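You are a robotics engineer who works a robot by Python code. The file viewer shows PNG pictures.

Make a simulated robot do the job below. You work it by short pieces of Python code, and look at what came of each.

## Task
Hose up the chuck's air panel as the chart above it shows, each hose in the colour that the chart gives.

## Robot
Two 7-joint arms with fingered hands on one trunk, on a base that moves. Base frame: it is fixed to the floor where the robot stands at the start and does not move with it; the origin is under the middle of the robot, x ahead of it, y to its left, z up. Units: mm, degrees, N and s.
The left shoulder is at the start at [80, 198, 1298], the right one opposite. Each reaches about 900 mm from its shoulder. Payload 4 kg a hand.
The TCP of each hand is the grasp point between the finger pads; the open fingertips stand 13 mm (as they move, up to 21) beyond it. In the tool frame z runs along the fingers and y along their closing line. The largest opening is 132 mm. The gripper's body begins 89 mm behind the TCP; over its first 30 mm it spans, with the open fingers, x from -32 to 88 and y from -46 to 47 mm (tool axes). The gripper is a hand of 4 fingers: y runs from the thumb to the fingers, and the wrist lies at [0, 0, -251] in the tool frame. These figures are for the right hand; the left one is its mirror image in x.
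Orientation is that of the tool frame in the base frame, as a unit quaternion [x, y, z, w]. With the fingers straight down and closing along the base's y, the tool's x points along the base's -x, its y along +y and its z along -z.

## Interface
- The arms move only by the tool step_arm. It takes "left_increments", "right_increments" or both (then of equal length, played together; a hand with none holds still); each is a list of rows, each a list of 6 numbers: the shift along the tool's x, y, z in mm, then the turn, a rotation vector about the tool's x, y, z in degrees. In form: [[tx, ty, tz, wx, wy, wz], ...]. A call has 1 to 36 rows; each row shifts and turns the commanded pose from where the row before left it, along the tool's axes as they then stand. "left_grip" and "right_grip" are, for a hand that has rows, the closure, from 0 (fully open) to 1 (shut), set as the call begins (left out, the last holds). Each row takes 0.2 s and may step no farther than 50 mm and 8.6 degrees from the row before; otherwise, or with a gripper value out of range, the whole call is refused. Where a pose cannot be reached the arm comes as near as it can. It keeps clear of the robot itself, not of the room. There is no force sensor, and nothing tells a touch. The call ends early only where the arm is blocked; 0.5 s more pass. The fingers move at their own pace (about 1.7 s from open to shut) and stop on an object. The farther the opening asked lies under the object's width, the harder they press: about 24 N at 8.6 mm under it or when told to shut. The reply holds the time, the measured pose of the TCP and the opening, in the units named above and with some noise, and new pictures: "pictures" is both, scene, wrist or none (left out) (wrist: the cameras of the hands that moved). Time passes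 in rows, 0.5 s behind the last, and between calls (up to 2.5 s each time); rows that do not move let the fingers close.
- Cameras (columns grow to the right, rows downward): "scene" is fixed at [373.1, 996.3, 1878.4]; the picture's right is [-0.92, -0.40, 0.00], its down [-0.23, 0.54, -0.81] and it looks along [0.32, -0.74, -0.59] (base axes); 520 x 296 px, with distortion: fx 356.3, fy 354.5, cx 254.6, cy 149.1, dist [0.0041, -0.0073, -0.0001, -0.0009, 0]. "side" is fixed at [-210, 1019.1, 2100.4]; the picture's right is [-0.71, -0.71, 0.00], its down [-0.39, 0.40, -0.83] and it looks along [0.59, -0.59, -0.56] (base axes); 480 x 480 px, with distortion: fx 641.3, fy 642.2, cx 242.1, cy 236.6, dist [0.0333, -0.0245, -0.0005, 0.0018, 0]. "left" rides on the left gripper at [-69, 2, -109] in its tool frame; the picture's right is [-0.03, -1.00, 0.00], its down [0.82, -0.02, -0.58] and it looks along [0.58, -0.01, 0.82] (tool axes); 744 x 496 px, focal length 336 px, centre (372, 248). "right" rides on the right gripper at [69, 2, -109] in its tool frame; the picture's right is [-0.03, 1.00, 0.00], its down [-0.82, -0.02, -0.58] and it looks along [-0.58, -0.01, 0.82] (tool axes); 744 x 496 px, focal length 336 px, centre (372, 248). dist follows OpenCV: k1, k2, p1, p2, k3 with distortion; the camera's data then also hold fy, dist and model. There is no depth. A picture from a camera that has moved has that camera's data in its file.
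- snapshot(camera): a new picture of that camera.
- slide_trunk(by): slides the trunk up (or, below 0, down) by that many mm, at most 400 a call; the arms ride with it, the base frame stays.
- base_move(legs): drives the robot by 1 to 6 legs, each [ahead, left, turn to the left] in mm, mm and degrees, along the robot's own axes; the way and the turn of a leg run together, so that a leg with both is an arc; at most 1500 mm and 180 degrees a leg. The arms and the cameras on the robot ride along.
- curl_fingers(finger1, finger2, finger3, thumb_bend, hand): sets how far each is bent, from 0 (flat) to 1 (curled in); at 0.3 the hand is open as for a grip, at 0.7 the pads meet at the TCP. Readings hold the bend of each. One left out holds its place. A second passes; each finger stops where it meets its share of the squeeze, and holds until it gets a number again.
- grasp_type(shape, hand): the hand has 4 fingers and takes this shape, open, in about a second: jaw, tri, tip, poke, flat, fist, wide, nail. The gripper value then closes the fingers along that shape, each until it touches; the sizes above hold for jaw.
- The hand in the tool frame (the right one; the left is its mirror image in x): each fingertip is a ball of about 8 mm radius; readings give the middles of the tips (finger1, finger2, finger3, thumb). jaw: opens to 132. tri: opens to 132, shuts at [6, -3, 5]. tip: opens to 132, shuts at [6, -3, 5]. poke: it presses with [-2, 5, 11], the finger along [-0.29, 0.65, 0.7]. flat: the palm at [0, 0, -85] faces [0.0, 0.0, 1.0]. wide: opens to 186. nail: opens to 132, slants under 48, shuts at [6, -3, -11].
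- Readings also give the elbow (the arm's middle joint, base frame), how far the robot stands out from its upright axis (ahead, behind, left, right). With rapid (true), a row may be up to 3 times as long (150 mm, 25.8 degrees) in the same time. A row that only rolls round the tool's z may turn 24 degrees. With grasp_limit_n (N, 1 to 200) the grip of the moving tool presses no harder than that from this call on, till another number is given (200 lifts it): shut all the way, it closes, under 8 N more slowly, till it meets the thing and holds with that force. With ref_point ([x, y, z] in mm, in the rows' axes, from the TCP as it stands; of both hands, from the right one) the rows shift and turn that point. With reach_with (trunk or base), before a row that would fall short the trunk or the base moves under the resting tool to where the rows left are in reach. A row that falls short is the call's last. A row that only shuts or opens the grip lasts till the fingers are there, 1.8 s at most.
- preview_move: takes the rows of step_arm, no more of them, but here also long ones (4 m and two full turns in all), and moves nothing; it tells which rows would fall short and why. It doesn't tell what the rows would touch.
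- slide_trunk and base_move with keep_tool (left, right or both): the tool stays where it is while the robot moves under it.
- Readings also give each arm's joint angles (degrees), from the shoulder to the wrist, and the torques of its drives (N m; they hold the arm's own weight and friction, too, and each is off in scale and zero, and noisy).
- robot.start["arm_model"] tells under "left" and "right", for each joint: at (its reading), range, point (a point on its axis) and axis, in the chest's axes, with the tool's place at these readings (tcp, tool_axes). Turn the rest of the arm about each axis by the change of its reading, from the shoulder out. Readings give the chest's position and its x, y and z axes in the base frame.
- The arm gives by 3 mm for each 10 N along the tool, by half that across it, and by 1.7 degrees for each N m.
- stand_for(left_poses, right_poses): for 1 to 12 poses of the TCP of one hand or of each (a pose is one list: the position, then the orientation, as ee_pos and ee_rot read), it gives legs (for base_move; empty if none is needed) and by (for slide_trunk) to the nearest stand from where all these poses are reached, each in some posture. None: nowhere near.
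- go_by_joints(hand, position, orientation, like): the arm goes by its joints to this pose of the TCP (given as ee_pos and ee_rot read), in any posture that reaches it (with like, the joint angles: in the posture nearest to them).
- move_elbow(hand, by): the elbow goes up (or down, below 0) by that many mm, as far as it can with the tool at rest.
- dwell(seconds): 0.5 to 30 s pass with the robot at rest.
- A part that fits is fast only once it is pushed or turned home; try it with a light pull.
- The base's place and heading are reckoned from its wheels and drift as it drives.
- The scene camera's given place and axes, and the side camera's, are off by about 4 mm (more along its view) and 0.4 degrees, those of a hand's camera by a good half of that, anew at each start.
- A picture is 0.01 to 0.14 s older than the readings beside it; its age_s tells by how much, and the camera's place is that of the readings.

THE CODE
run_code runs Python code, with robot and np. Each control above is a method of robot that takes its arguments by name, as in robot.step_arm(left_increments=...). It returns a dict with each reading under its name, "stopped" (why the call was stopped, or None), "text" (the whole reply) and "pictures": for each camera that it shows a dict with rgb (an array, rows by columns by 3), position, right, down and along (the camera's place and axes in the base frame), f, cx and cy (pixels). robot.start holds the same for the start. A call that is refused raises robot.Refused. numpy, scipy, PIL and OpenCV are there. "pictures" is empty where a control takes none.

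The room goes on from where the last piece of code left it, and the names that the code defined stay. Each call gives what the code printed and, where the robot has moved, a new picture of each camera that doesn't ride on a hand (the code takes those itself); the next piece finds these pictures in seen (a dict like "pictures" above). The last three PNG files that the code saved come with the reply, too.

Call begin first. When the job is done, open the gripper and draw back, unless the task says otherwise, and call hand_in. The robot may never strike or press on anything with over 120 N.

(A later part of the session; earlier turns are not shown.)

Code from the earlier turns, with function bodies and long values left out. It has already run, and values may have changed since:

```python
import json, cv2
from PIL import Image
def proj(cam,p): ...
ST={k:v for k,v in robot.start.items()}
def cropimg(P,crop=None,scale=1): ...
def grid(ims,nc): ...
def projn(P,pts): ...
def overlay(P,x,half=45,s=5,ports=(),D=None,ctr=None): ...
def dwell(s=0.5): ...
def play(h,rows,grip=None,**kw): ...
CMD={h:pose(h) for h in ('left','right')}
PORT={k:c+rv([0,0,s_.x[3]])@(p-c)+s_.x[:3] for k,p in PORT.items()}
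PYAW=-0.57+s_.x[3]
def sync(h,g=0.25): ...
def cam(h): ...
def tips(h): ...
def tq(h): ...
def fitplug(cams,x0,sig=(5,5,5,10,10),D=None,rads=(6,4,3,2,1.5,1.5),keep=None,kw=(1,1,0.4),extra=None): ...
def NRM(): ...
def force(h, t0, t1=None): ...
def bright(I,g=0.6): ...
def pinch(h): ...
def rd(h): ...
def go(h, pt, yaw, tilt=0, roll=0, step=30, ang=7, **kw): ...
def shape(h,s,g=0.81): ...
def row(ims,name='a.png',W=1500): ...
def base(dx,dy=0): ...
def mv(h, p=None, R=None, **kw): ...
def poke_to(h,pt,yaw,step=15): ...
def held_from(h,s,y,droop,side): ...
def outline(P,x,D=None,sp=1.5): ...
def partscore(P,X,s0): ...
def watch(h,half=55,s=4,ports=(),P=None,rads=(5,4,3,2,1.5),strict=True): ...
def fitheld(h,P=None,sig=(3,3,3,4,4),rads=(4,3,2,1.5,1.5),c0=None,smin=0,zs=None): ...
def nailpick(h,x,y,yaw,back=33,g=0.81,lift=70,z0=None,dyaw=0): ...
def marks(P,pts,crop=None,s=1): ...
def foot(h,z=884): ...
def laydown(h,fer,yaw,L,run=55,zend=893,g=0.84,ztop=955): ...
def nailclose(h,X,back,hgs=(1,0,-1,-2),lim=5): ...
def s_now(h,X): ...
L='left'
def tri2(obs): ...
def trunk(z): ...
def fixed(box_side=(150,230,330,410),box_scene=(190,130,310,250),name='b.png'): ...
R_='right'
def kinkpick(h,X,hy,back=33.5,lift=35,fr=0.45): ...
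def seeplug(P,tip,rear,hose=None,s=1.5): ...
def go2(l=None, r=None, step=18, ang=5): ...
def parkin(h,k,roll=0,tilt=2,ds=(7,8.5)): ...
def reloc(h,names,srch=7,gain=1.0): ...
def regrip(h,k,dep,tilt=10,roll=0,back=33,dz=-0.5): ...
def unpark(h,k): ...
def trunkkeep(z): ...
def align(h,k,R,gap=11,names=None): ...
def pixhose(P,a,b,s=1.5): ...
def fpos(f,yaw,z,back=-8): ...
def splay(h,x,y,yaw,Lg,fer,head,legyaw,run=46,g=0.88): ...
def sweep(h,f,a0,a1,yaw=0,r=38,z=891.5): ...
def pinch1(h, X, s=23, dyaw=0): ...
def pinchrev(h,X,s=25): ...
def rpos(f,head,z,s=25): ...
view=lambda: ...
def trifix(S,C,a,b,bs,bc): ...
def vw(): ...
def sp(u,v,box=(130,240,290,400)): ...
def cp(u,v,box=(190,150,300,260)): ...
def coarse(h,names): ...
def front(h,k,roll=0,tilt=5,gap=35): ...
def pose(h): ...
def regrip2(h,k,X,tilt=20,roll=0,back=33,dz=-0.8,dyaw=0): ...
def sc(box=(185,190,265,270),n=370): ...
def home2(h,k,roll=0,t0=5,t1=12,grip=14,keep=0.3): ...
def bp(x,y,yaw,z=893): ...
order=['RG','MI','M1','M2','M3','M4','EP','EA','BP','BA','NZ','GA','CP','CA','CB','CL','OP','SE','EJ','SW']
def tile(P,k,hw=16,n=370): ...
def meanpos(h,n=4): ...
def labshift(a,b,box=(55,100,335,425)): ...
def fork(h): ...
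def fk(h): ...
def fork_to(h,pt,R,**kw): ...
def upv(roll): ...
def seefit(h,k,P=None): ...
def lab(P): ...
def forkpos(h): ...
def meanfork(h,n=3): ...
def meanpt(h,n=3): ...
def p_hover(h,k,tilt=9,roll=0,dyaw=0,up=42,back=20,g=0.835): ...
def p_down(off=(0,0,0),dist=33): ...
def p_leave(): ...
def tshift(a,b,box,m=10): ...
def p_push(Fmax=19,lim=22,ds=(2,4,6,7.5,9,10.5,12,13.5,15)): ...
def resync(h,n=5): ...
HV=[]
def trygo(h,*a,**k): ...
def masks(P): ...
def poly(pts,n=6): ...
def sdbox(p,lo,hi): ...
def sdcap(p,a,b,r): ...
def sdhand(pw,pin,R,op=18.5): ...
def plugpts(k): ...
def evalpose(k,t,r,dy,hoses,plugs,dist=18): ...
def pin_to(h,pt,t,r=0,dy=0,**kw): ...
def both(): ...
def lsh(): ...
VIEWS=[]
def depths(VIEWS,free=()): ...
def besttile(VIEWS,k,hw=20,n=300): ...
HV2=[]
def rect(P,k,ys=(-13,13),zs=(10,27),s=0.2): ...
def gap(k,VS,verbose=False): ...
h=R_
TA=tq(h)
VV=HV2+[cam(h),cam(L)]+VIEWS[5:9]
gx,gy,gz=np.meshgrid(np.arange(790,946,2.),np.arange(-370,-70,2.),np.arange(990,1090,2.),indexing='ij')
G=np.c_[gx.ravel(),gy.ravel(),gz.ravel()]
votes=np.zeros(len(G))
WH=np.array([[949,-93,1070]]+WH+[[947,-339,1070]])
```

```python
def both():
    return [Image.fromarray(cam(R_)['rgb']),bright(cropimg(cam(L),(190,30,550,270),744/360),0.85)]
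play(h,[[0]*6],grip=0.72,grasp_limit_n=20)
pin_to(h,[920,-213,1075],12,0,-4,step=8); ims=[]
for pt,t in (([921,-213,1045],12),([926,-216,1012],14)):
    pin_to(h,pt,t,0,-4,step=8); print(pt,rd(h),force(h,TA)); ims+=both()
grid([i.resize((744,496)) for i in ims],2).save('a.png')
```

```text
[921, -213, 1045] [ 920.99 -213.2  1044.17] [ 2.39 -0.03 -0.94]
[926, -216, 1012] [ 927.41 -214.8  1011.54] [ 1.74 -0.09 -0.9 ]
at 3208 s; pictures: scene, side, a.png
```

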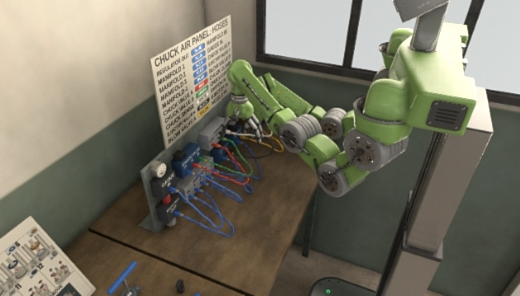

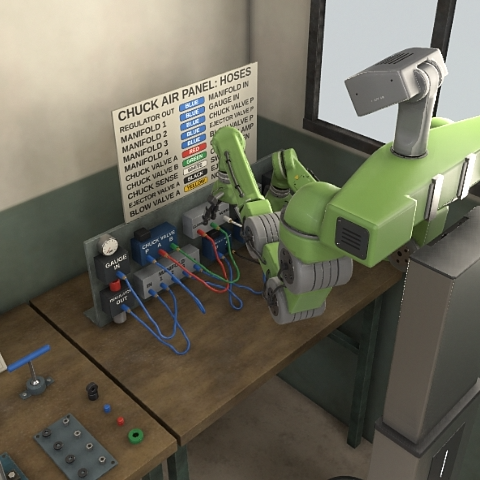

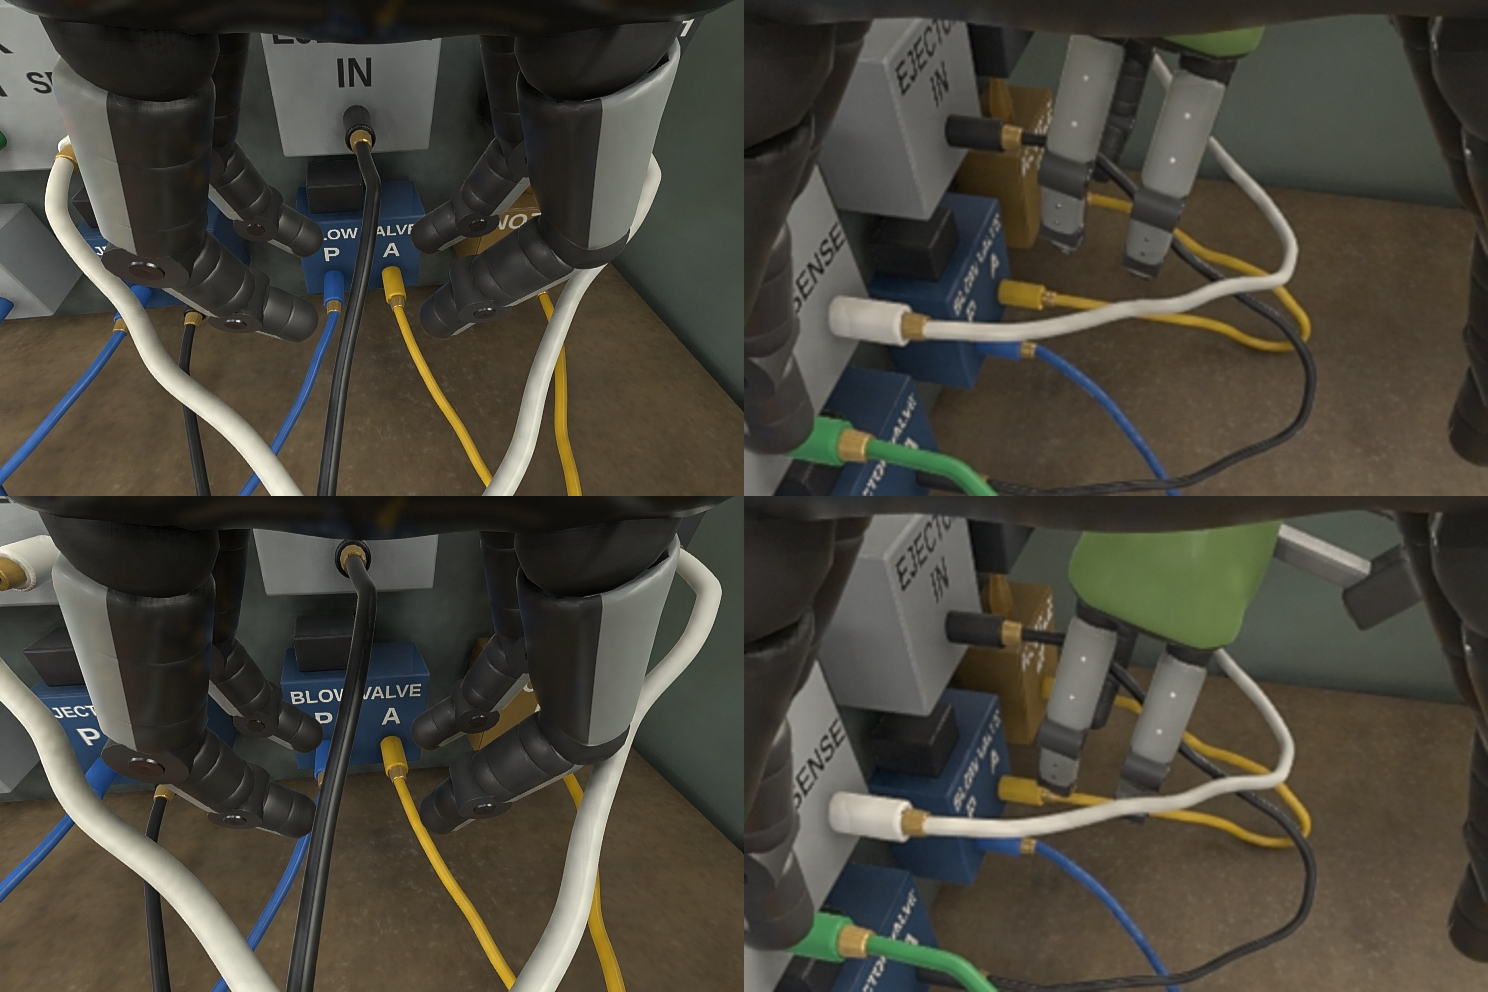

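```python
play(h,[[0]*6],grip=0.83,grasp_limit_n=20); _,TB=meanpt(h,2)
pin_to(h,[932,-228,995],20,-2,0,step=6,ang=3); print(force(h,TB)); ims=both()
pin_to(h,[940,-235,974],24,-3,1,step=5,ang=3); print(force(h,TB)); ims+=both()
P=cam(h); k='BA'; X,q=fitplug([P],np.r_[PORT[k]+13*NRM(),PYAW,0],sig=(1.5,3,3,2,2),keep=lambda ci,P,l,u:l[:,0]<-13,rads=(8,6,4,3,2,1.5)); print(k,X[:3]-PORT[k],X[3:],q,PORT[k])
grid([i.resize((744,496)) for i in ims],2).save('a.png'); overlay(P,X,50,5,ports=[PORT[k]]).save('b.png')
```

```text
[ 0.76 -0.38 -0.95]
[ 1.27 -0.44 -2.29]
BA [12.92 -0.09  0.68] [-0.33  0.29] 0.7755702805750578 [ 981.76 -235.72  954.76]
at 3213 s; pictures: scene, side, a.png, b.png
```

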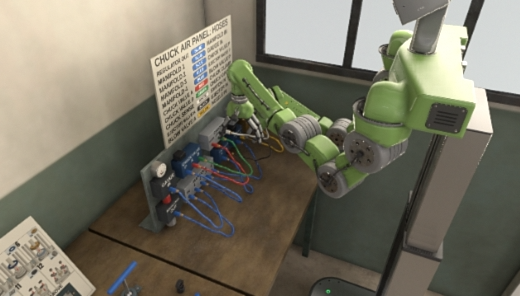

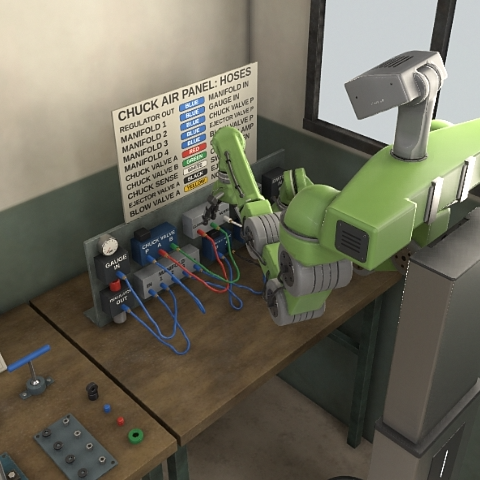

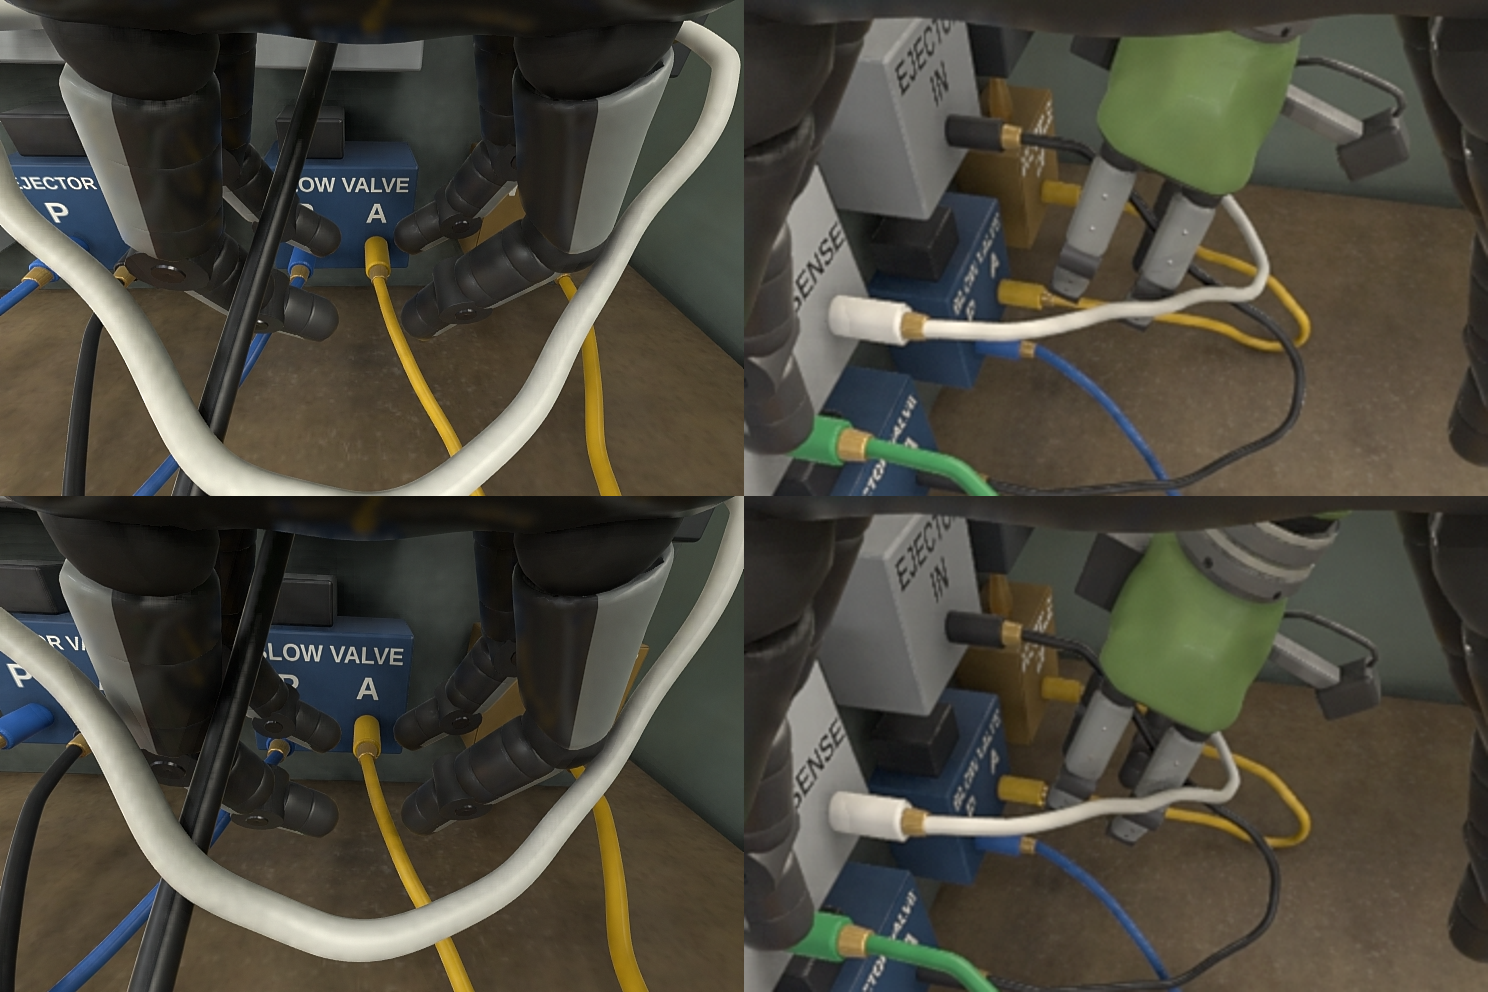

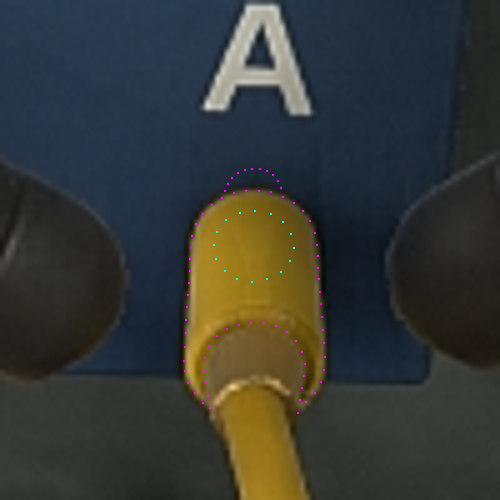

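```python
def ferrule_down(h,k,X,t,r,dy,TB):
    tg=X[:3]-44.6*NRM()
    for d,dz in ((5,12),(1.5,5),(0,0)):
        pin_to(h,tg-d*NRM()+[0,0,dz],t,r,dy,step=4); F=force(h,TB); print(dz,rd(h)-tg,F)
        if np.linalg.norm(F)>7: raise RuntimeError('load')
    P=cam(h); X,q=fitplug([P],X,sig=(1.5,3,3,2,2),keep=lambda ci,P,l,u:l[:,0]<-13,rads=(6,4,3,2,1.5)); e=pinch(h)-(X[:3]-44.6*NRM()); print('pinch off by',e,'q %.2f'%q)
    if q>0.6 and np.linalg.norm(e)<5: mv(h,CMD[h][0]-e*[0.5,1,1],tol=9)
    return P
def ferrule_push(h,Fmax=16.5,g=0.82):
    _,T0=meanpt(h,2); play(h,[[0]*6],grip=1.0,grasp_limit_n=18); dwell(1.0); p0,t=meanpt(h,5); print('grip',tips(h)[:,1],force(h,T0,t))
    c0=CMD[h][0].copy(); z=lambda: bright(cropimg(cam(h),(320,150,420,270),3),0.8); ims=[z()]
    for d in (2,4,5.5,7,8.5,10,11.5):
        mv(h,c0+d*NRM(),step=3,tol=20); p,t=meanpt(h,4); F=force(h,T0,t); m=(p-p0)@NRM(); print('cmd %.1f moved %.1f'%(d,m),F); ims.append(z())
        if F[0]>Fmax or np.linalg.norm(F)>Fmax+6 or m>6: break
    mv(h,c0+(max(m,0)+0.3)*NRM(),step=3,tol=20); p,t=meanpt(h,3); print('eased %.1f'%((p-p0)@NRM()),force(h,T0,t))
    play(h,[[0]*6],grip=g,grasp_limit_n=20); mv(h,c0,tol=9); return ims
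Pa=ferrule_down(h,'BA',X,26,-3,1,TB); row(both(),'a.png')
```

```text
12 [-3.81 -1.47 11.76] [ 1.15 -0.32 -1.28]
5 [-0.61  0.49  3.96] [ 1.79 -0.62 -1.18]
0 [ 0.99  0.03 -0.74] [ 1.29 -0.39 -1.11]
pinch off by [-0.07 -0.52 -0.35] q 0.74
at 3216 s; pictures: scene, side, a.png
```

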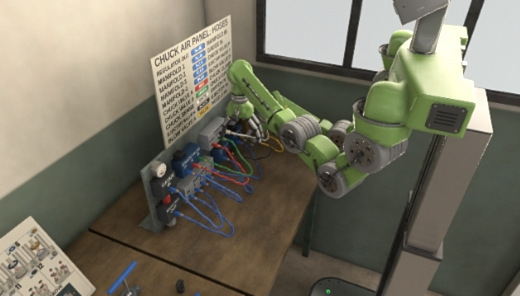

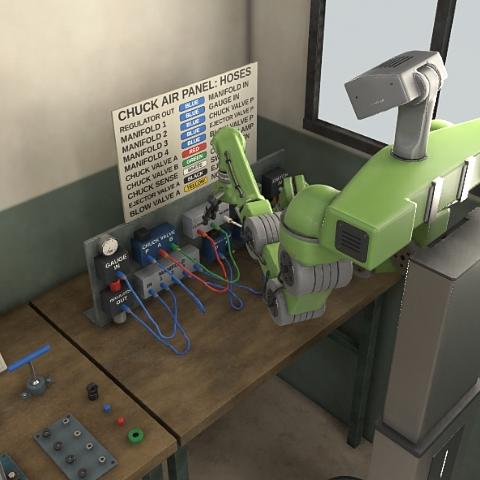

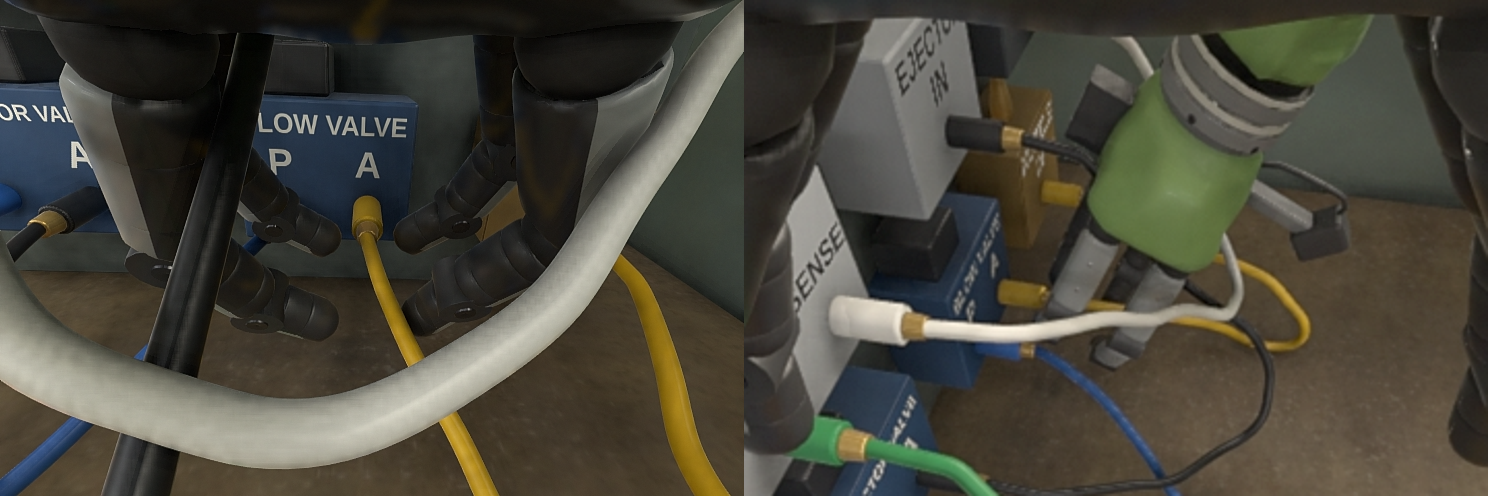

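```python
ims=ferrule_push(h); row(ims,'b.png',W=2000)
P=cam(h); row([cropimg(Pa,(320,140,420,260),6),cropimg(P,(320,140,420,260),6)],'c.png'); row(both(),'a.png')
```

```text
grip [  5.9   9.7 -10.   -1.2] [0.8  0.82 0.95]
cmd 2.0 moved -0.9 [4.11 0.27 1.22]
cmd 4.0 moved -0.2 [8.62 0.68 1.15]
cmd 5.5 moved 1.7 [10.72  1.06  0.88]
cmd 7.0 moved 2.2 [12.04  1.02  0.55]
cmd 8.5 moved 2.7 [16.63  1.7   0.13]
eased 1.3 [5.14 1.29 1.63]
at 3232 s; pictures: scene, side, b.png, c.png, a.png
```

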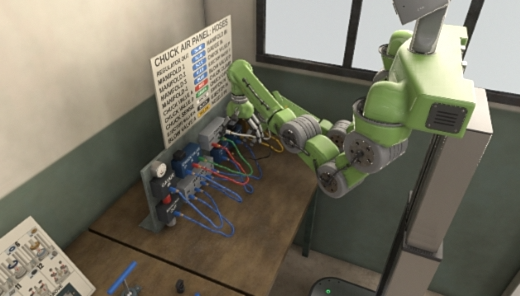

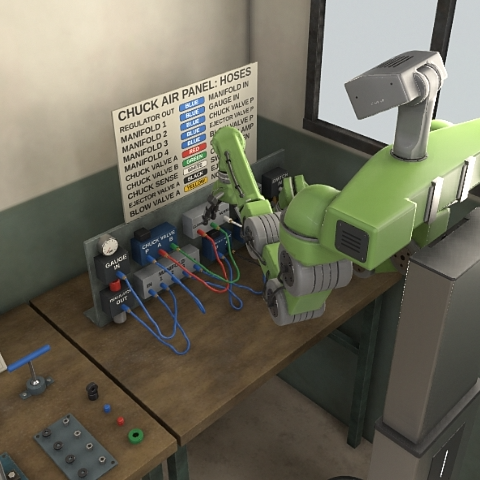

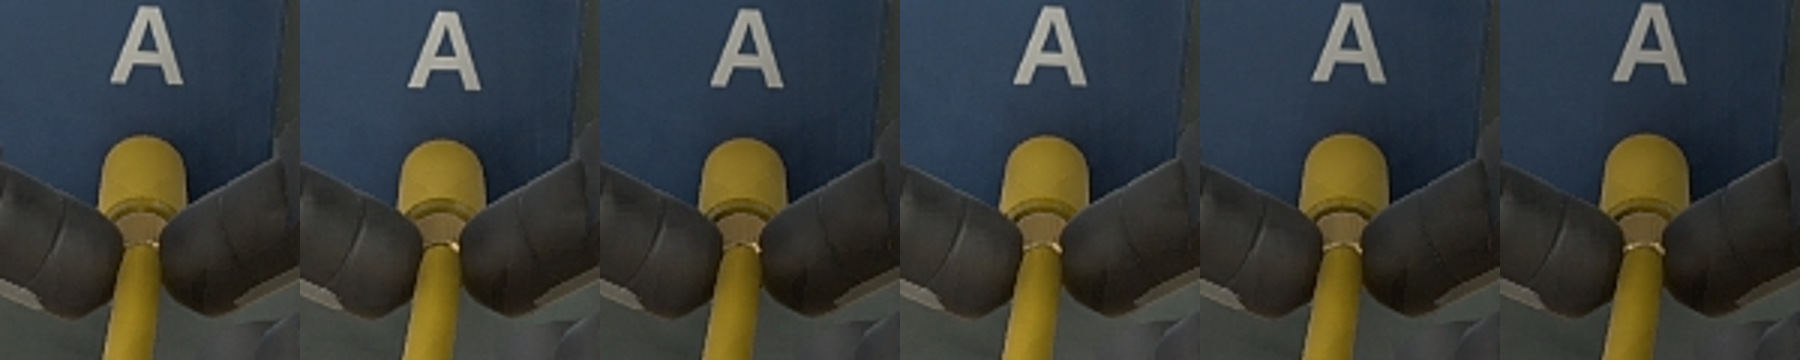

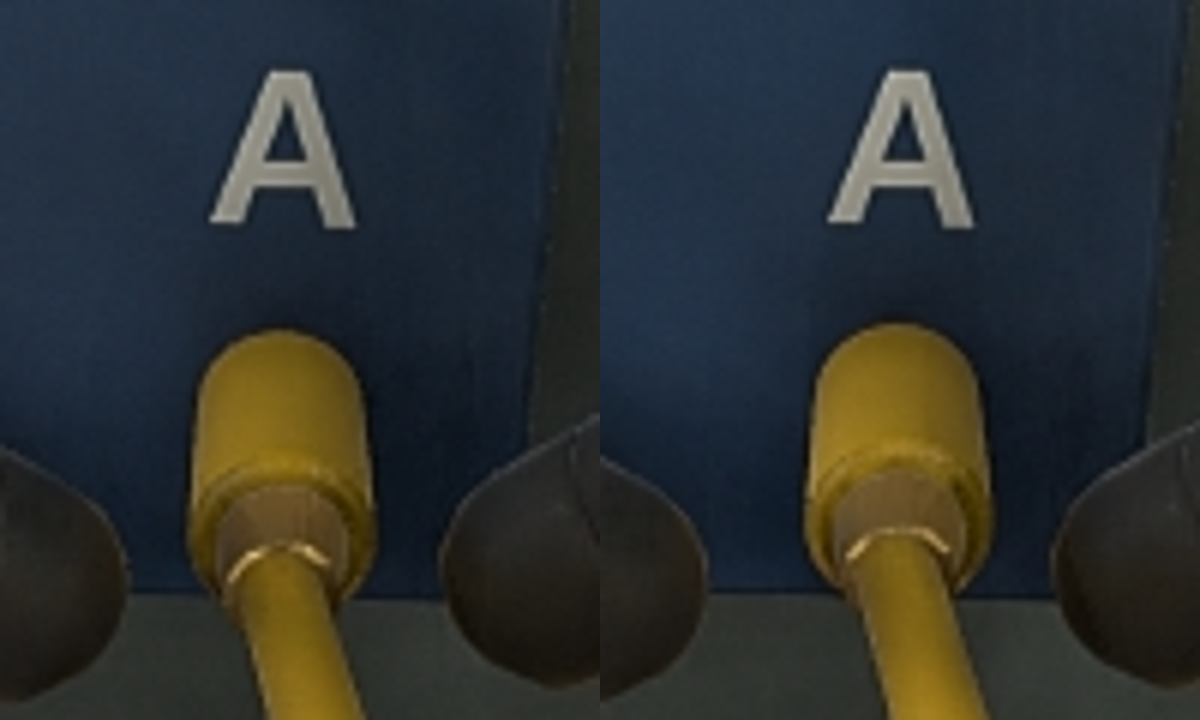

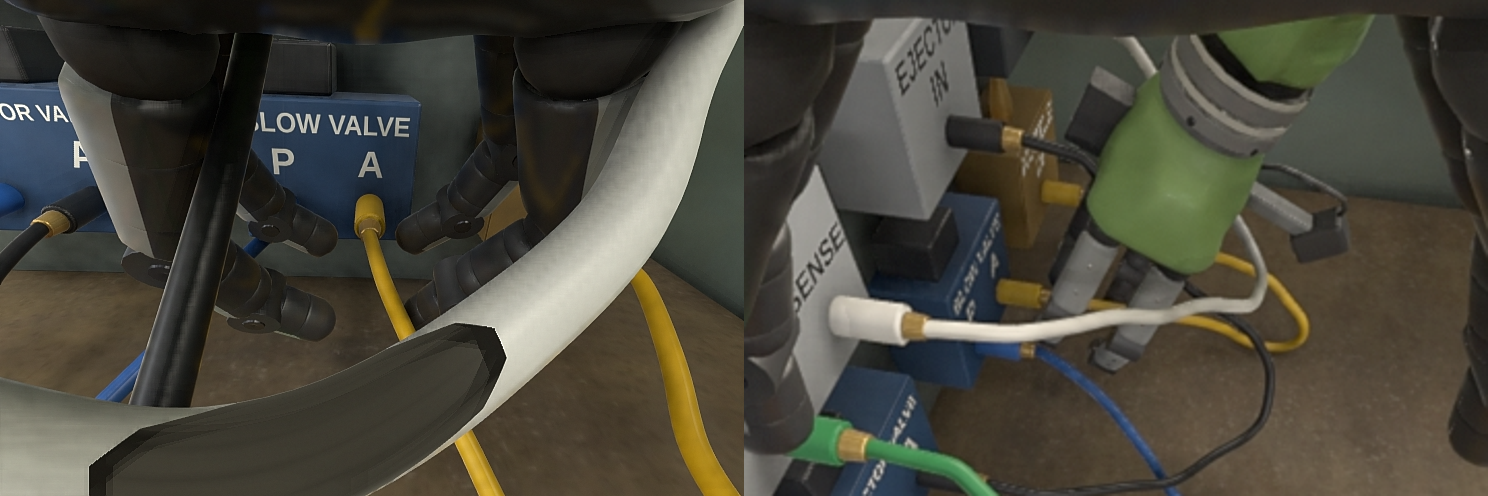

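```python
def lift_off(h,t,r,dy,side=0):
    c=pinch(h); pin_to(h,c+[-1,side,5],t,r,dy,step=4); play(h,[[0]*6],grip=0.77,grasp_limit_n=20); pin_to(h,c+[-5,1.5*side,16],t,r,dy,step=4); pin_to(h,c+[-10,1.5*side,30],t,r,dy,step=5)
lift_off(h,26,-3,3,-1.5); ims=both(); print(force(h,TB))
play(h,[[0]*6],grip=0.83,grasp_limit_n=20)
pin_to(h,[938,-196,984],25,0,-4,step=6,ang=3); pin_to(h,[940,-194,976],25,0,-5,step=5); print(force(h,TB)); ims+=both()
P=cam(h); k='BP'; X,q=fitplug([P],np.r_[PORT[k]+13*NRM(),PYAW,0],sig=(1.5,3,3,2,2),keep=lambda ci,P,l,u:l[:,0]<-13,rads=(8,6,4,3,2,1.5)); print(k,X[:3]-PORT[k],X[3:],q,PORT[k])
grid([i.resize((744,496)) for i in ims],2).save('a.png'); overlay(P,X,50,5,ports=[PORT[k]]).save('b.png')
```

```text
[ 1.48 -0.38 -1.6 ]
[ 2.28  0.13 -2.1 ]
BP [13.04  0.2   1.28] [-1.32  0.42] 0.6571366281792671 [ 982.14 -193.73  954.79]
at 3240 s; pictures: scene, side, a.png, b.png
```

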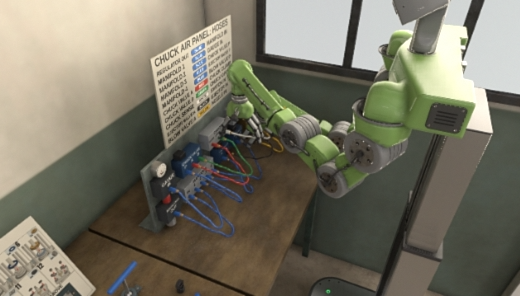

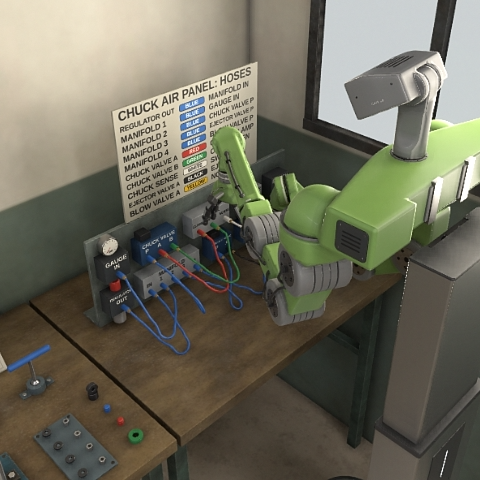

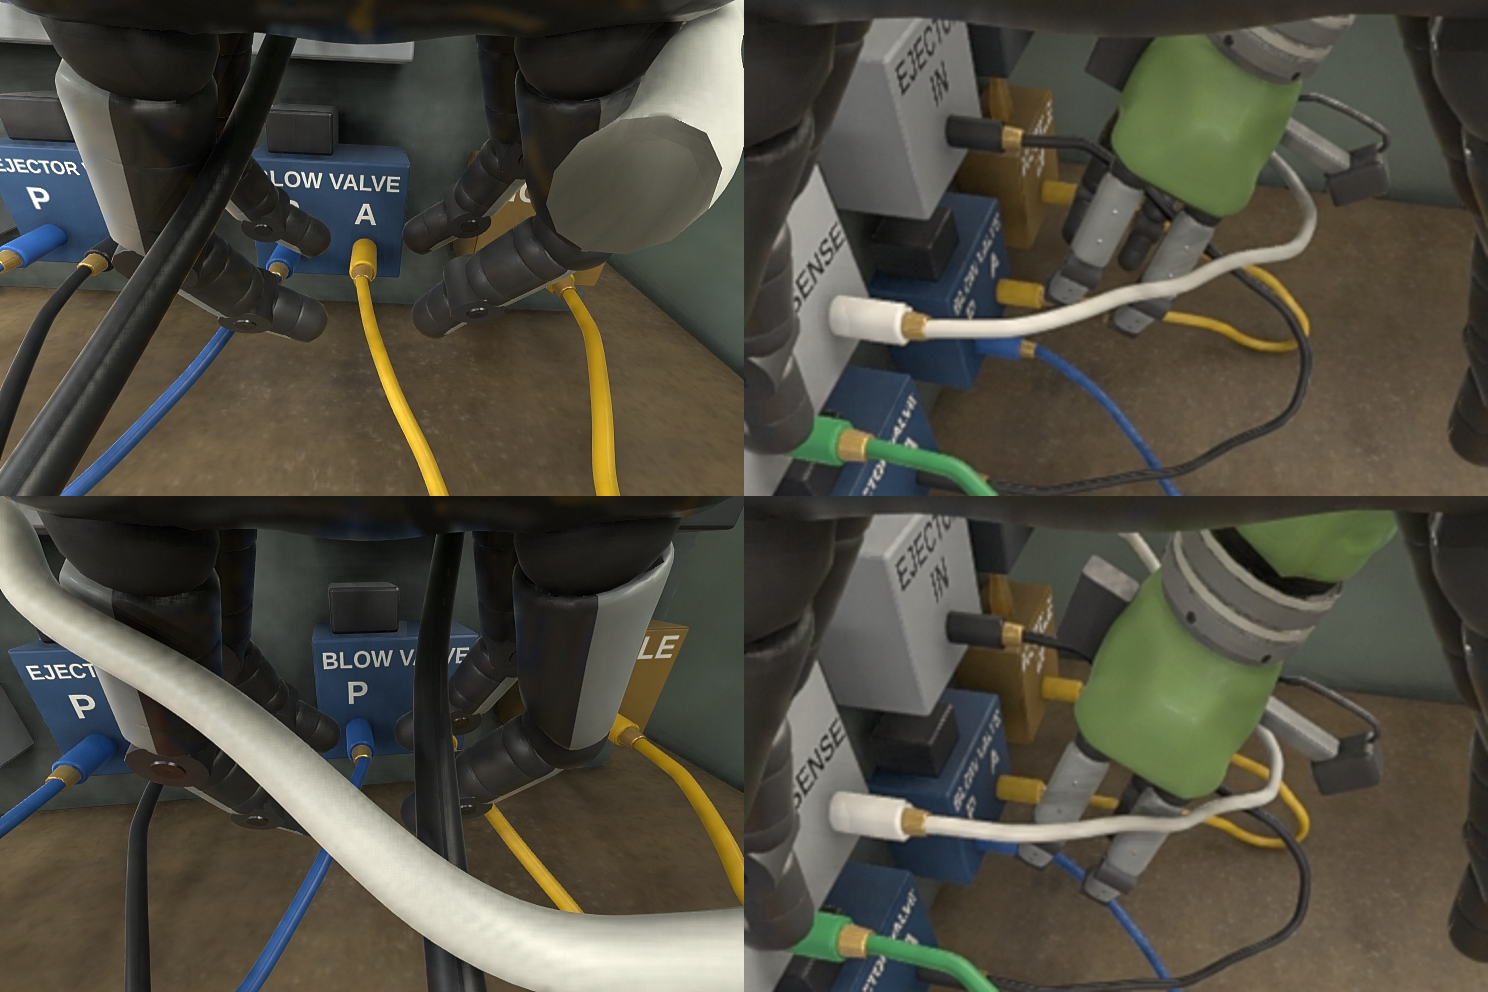

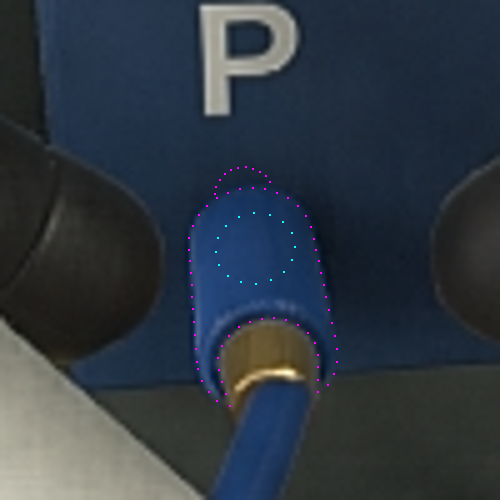

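```python
Pa=ferrule_down(h,'BP',X,26,0,-7,TB); i0=both()
ims=ferrule_push(h); row(ims,'b.png',W=2000)
P=cam(h); row([cropimg(Pa,(320,140,420,260),6),cropimg(P,(320,140,420,260),6)],'c.png'); grid([i.resize((744,496)) for i in i0+both()],2).save('a.png')
```

```text
12 [-3.56  0.44 10.42] [ 2.06 -0.09 -2.09]
5 [-0.87  0.36  3.59] [ 2.29  0.2  -1.97]
0 [ 0.03  1.26 -0.68] [ 2.55  0.14 -2.16]
pinch off by [-0.11  0.51 -0.08] q 0.57
grip [ 4.7 10.8 -8.6 -2.7] [0.14 0.22 0.28]
cmd 2.0 moved 0.4 [ 3.67 -0.43 -0.06]
cmd 4.0 moved 0.7 [ 7.12 -1.17 -0.37]
cmd 5.5 moved 1.1 [11.16 -0.19 -0.86]
cmd 7.0 moved 1.6 [13.05 -1.01 -1.35]
cmd 8.5 moved 2.1 [16.89 -0.26 -1.43]
eased 1.2 [ 5.86 -0.41  0.12]
at 3258 s; pictures: scene, side, b.png, c.png, a.png
```

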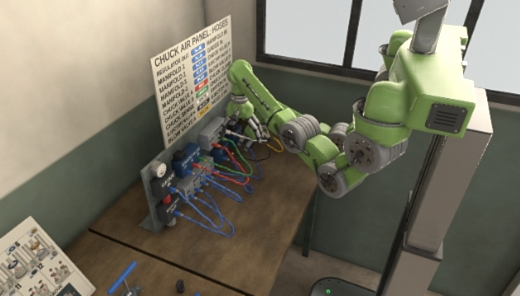

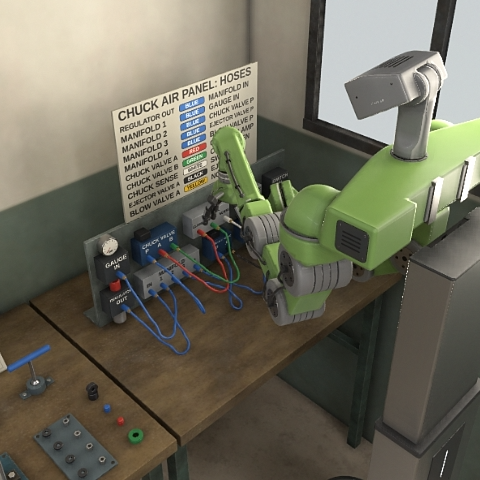

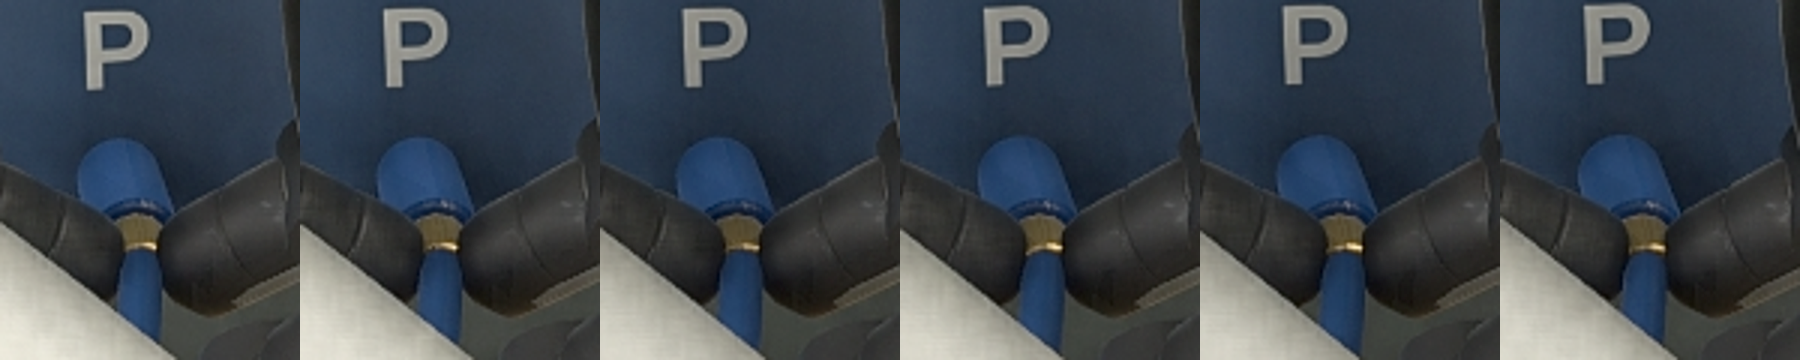

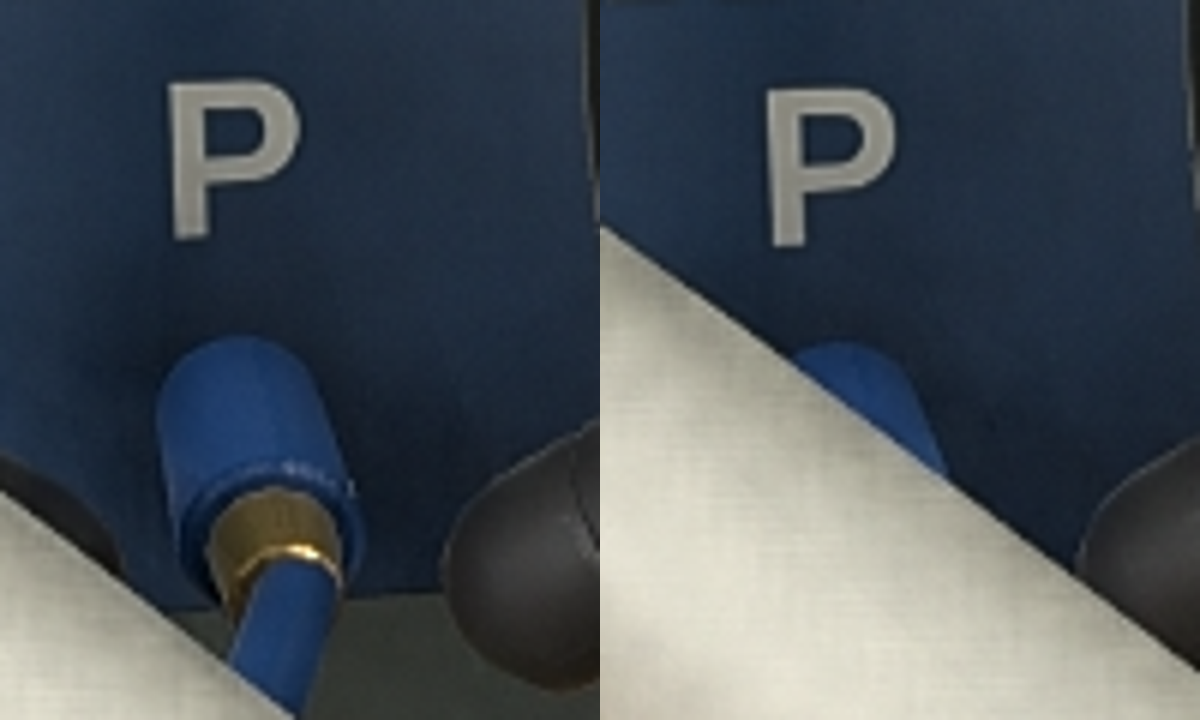

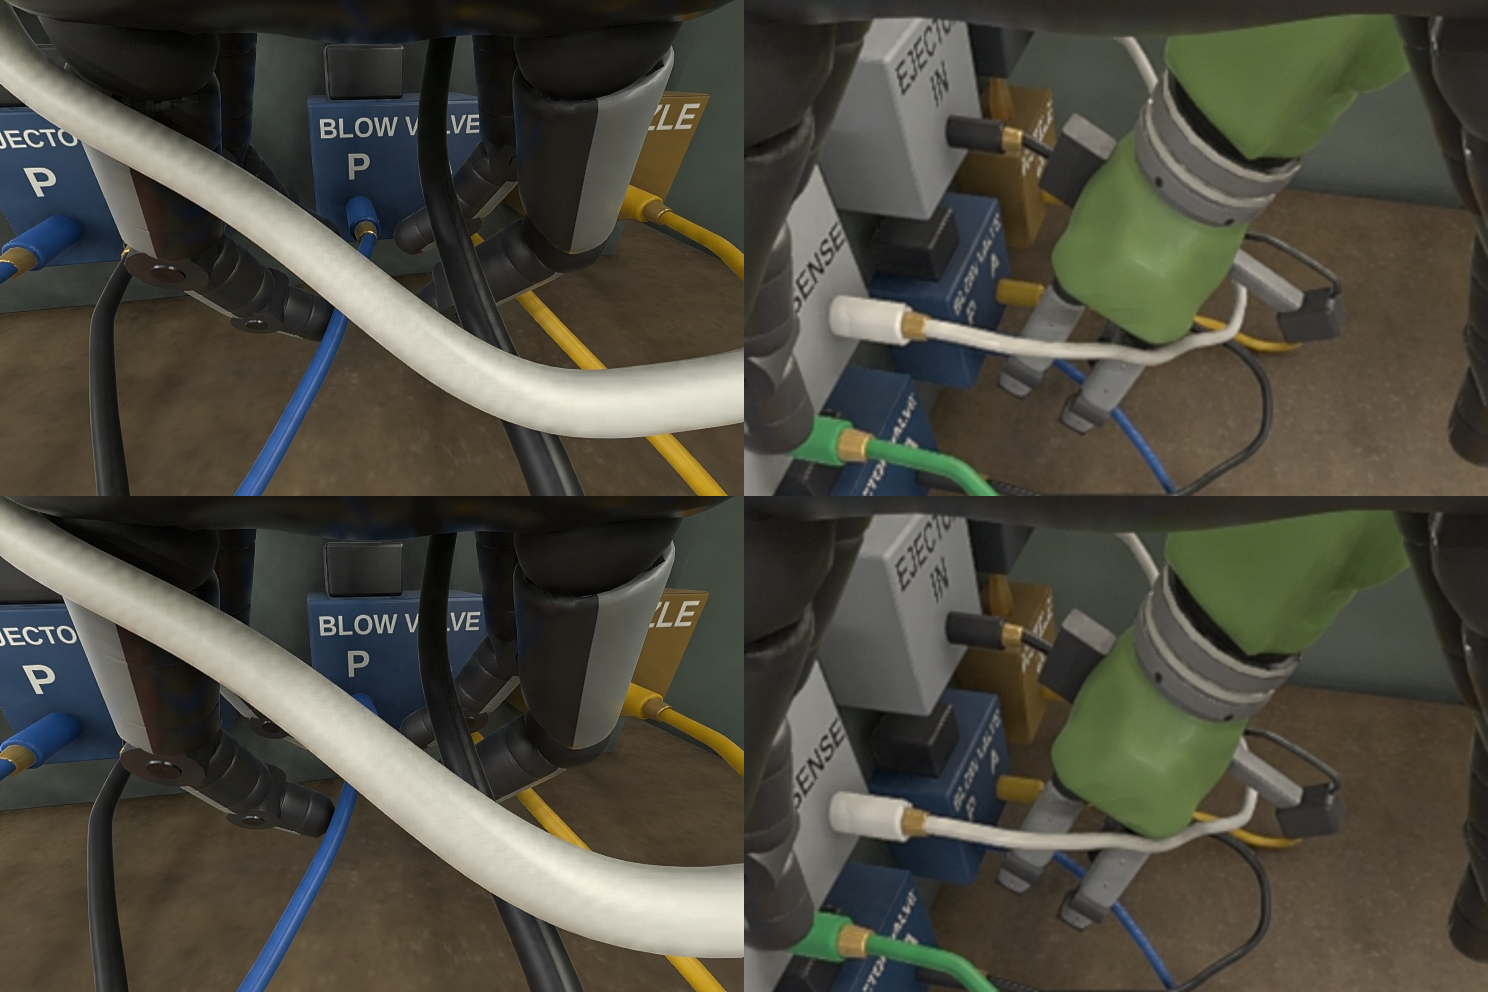

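```python
lift_off(h,26,0,-8,1.5); print(force(h,TB))
pin_to(h,[932,-206,998],20,0,-5,step=6,ang=3); play(h,[[0]*6],grip=0.7,grasp_limit_n=20); ims=both()
pin_to(h,[926,-212,1014],14,0,-4,step=6,ang=3); print(force(h,TB))
pin_to(h,[921,-212,1045],12,0,-4,step=8); print(force(h,TB))
pin_to(h,[920,-212,1075],12,0,-4,step=8); print(force(h,TB)); ims+=both()
grid([i.resize((744,496)) for i in ims],2).save('a.png')
```

```text
[ 0.82 -0.17 -1.23]
[-0.63 -0.05  0.55]
[-0.87 -0.08  0.04]
[-0.69 -0.06 -0.16]
at 3267 s; pictures: scene, side, a.png
```

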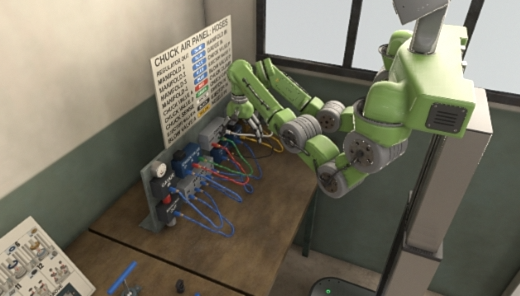

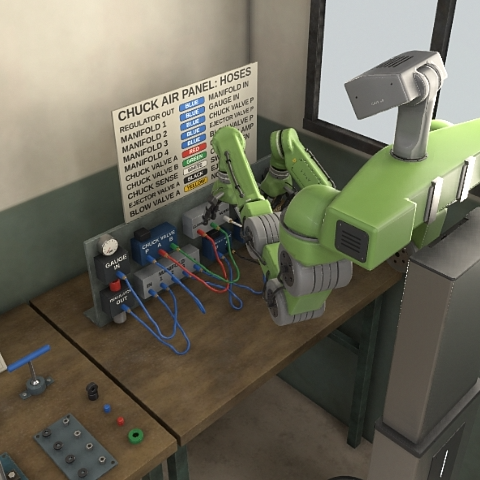

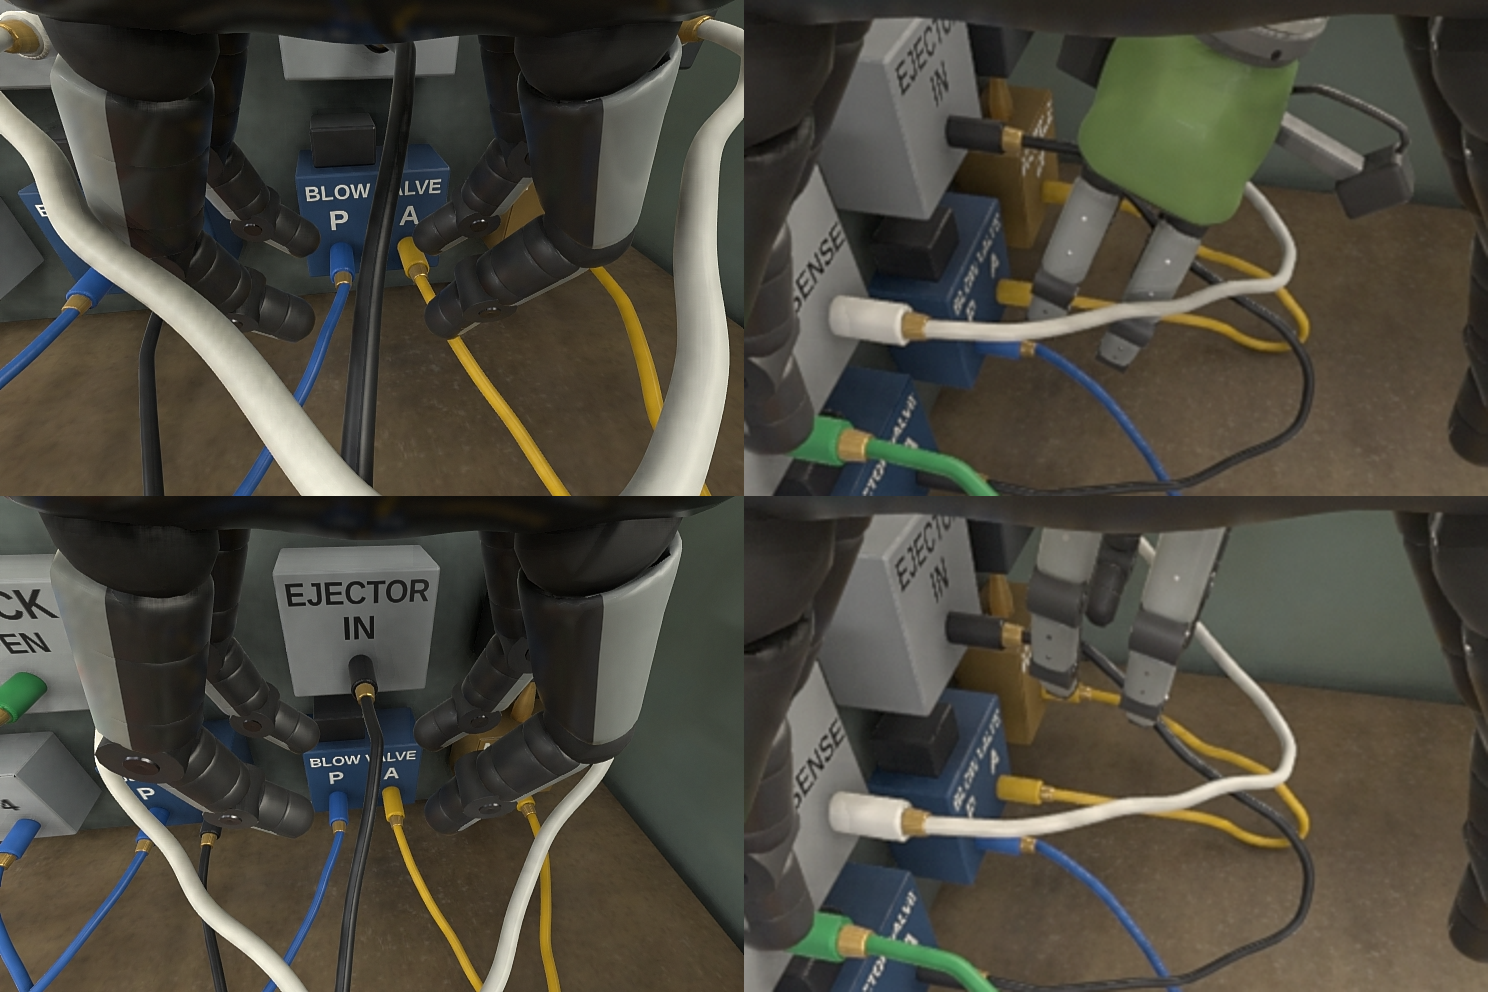

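```python
def press_upper(h,k,t=10,r=0,dy=0,Fmax=16.5):
    hp=PORT[k]-42*NRM()+[0,0,28]; c=pinch(h)
    if abs(c[1]-hp[1])>15: pin_to(h,[min(c[0],915),c[1],1118],t,0,0,step=15); pin_to(h,[915,hp[1],1118],t,r,dy,step=25)
    play(h,[[0]*6],grip=0.83,grasp_limit_n=20); pin_to(h,hp,t,r,dy,step=10); sync(h,0.4); pin_to(h,hp,t,r,dy); _,TB=meanpt(h,2)
    P=cam(h); X,q=fitplug([P],np.r_[PORT[k]+13*NRM(),PYAW,0],sig=(2.5,3,0.7,2,2),keep=lambda ci,P,l,u:l[:,0]<-13,rads=(8,6,4,3,2,1.5)); print(k,X[:3]-PORT[k],X[3:],'q %.2f'%q)
    o=overlay(P,X,50,4,ports=[PORT[k]])
    if q<0.45 or np.linalg.norm(X[:3]-PORT[k]-13*NRM())>4.5: o.save('a.png'); raise RuntimeError('fit')
    Pa=ferrule_down(h,k,X,t,r,dy,TB); ims=ferrule_push(h,Fmax); P=cam(h); lift_off(h,t,r,dy); print('after lift',force(h,TB))
    return [o,cropimg(Pa,(320,125,420,255),4),ims[1],cropimg(P,(320,125,420,255),4),Image.fromarray(cam(h)['rgb'])]
pin_to(h,[918,-213,1100],12,0,-2,step=8)
out=press_upper(R_,'EJ',10,0,0); row(out,'a.png',W=2000)
```

```text
EJ [14.19 -1.17  0.08] [-0.33  0.23] q 0.57
12 [-4.85  1.78 10.74] [1.03 0.07 0.41]
5 [-0.55 -0.22  4.41] [ 2.37  0.47 -0.96]
0 [-0.25 -0.22 -1.66] [ 0.89  0.19 -0.06]
pinch off by [-0.55 -0.61 -1.33] q 0.57
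grip [ 9.3  9.2 -8.7 -7.7] [-0.01  0.23  0.62]
cmd 2.0 moved 0.4 [ 3.71  0.57 -0.15]
cmd 4.0 moved 1.6 [9.96 0.67 0.66]
cmd 5.5 moved 1.8 [11.87  0.95 -0.01]
cmd 7.0 moved 1.9 [17.94  1.06 -0.77]
eased 0.8 [ 6.37  1.17 -0.83]
after lift [0.08 0.03 0.04]
at 3292 s; pictures: scene, side, a.png
```

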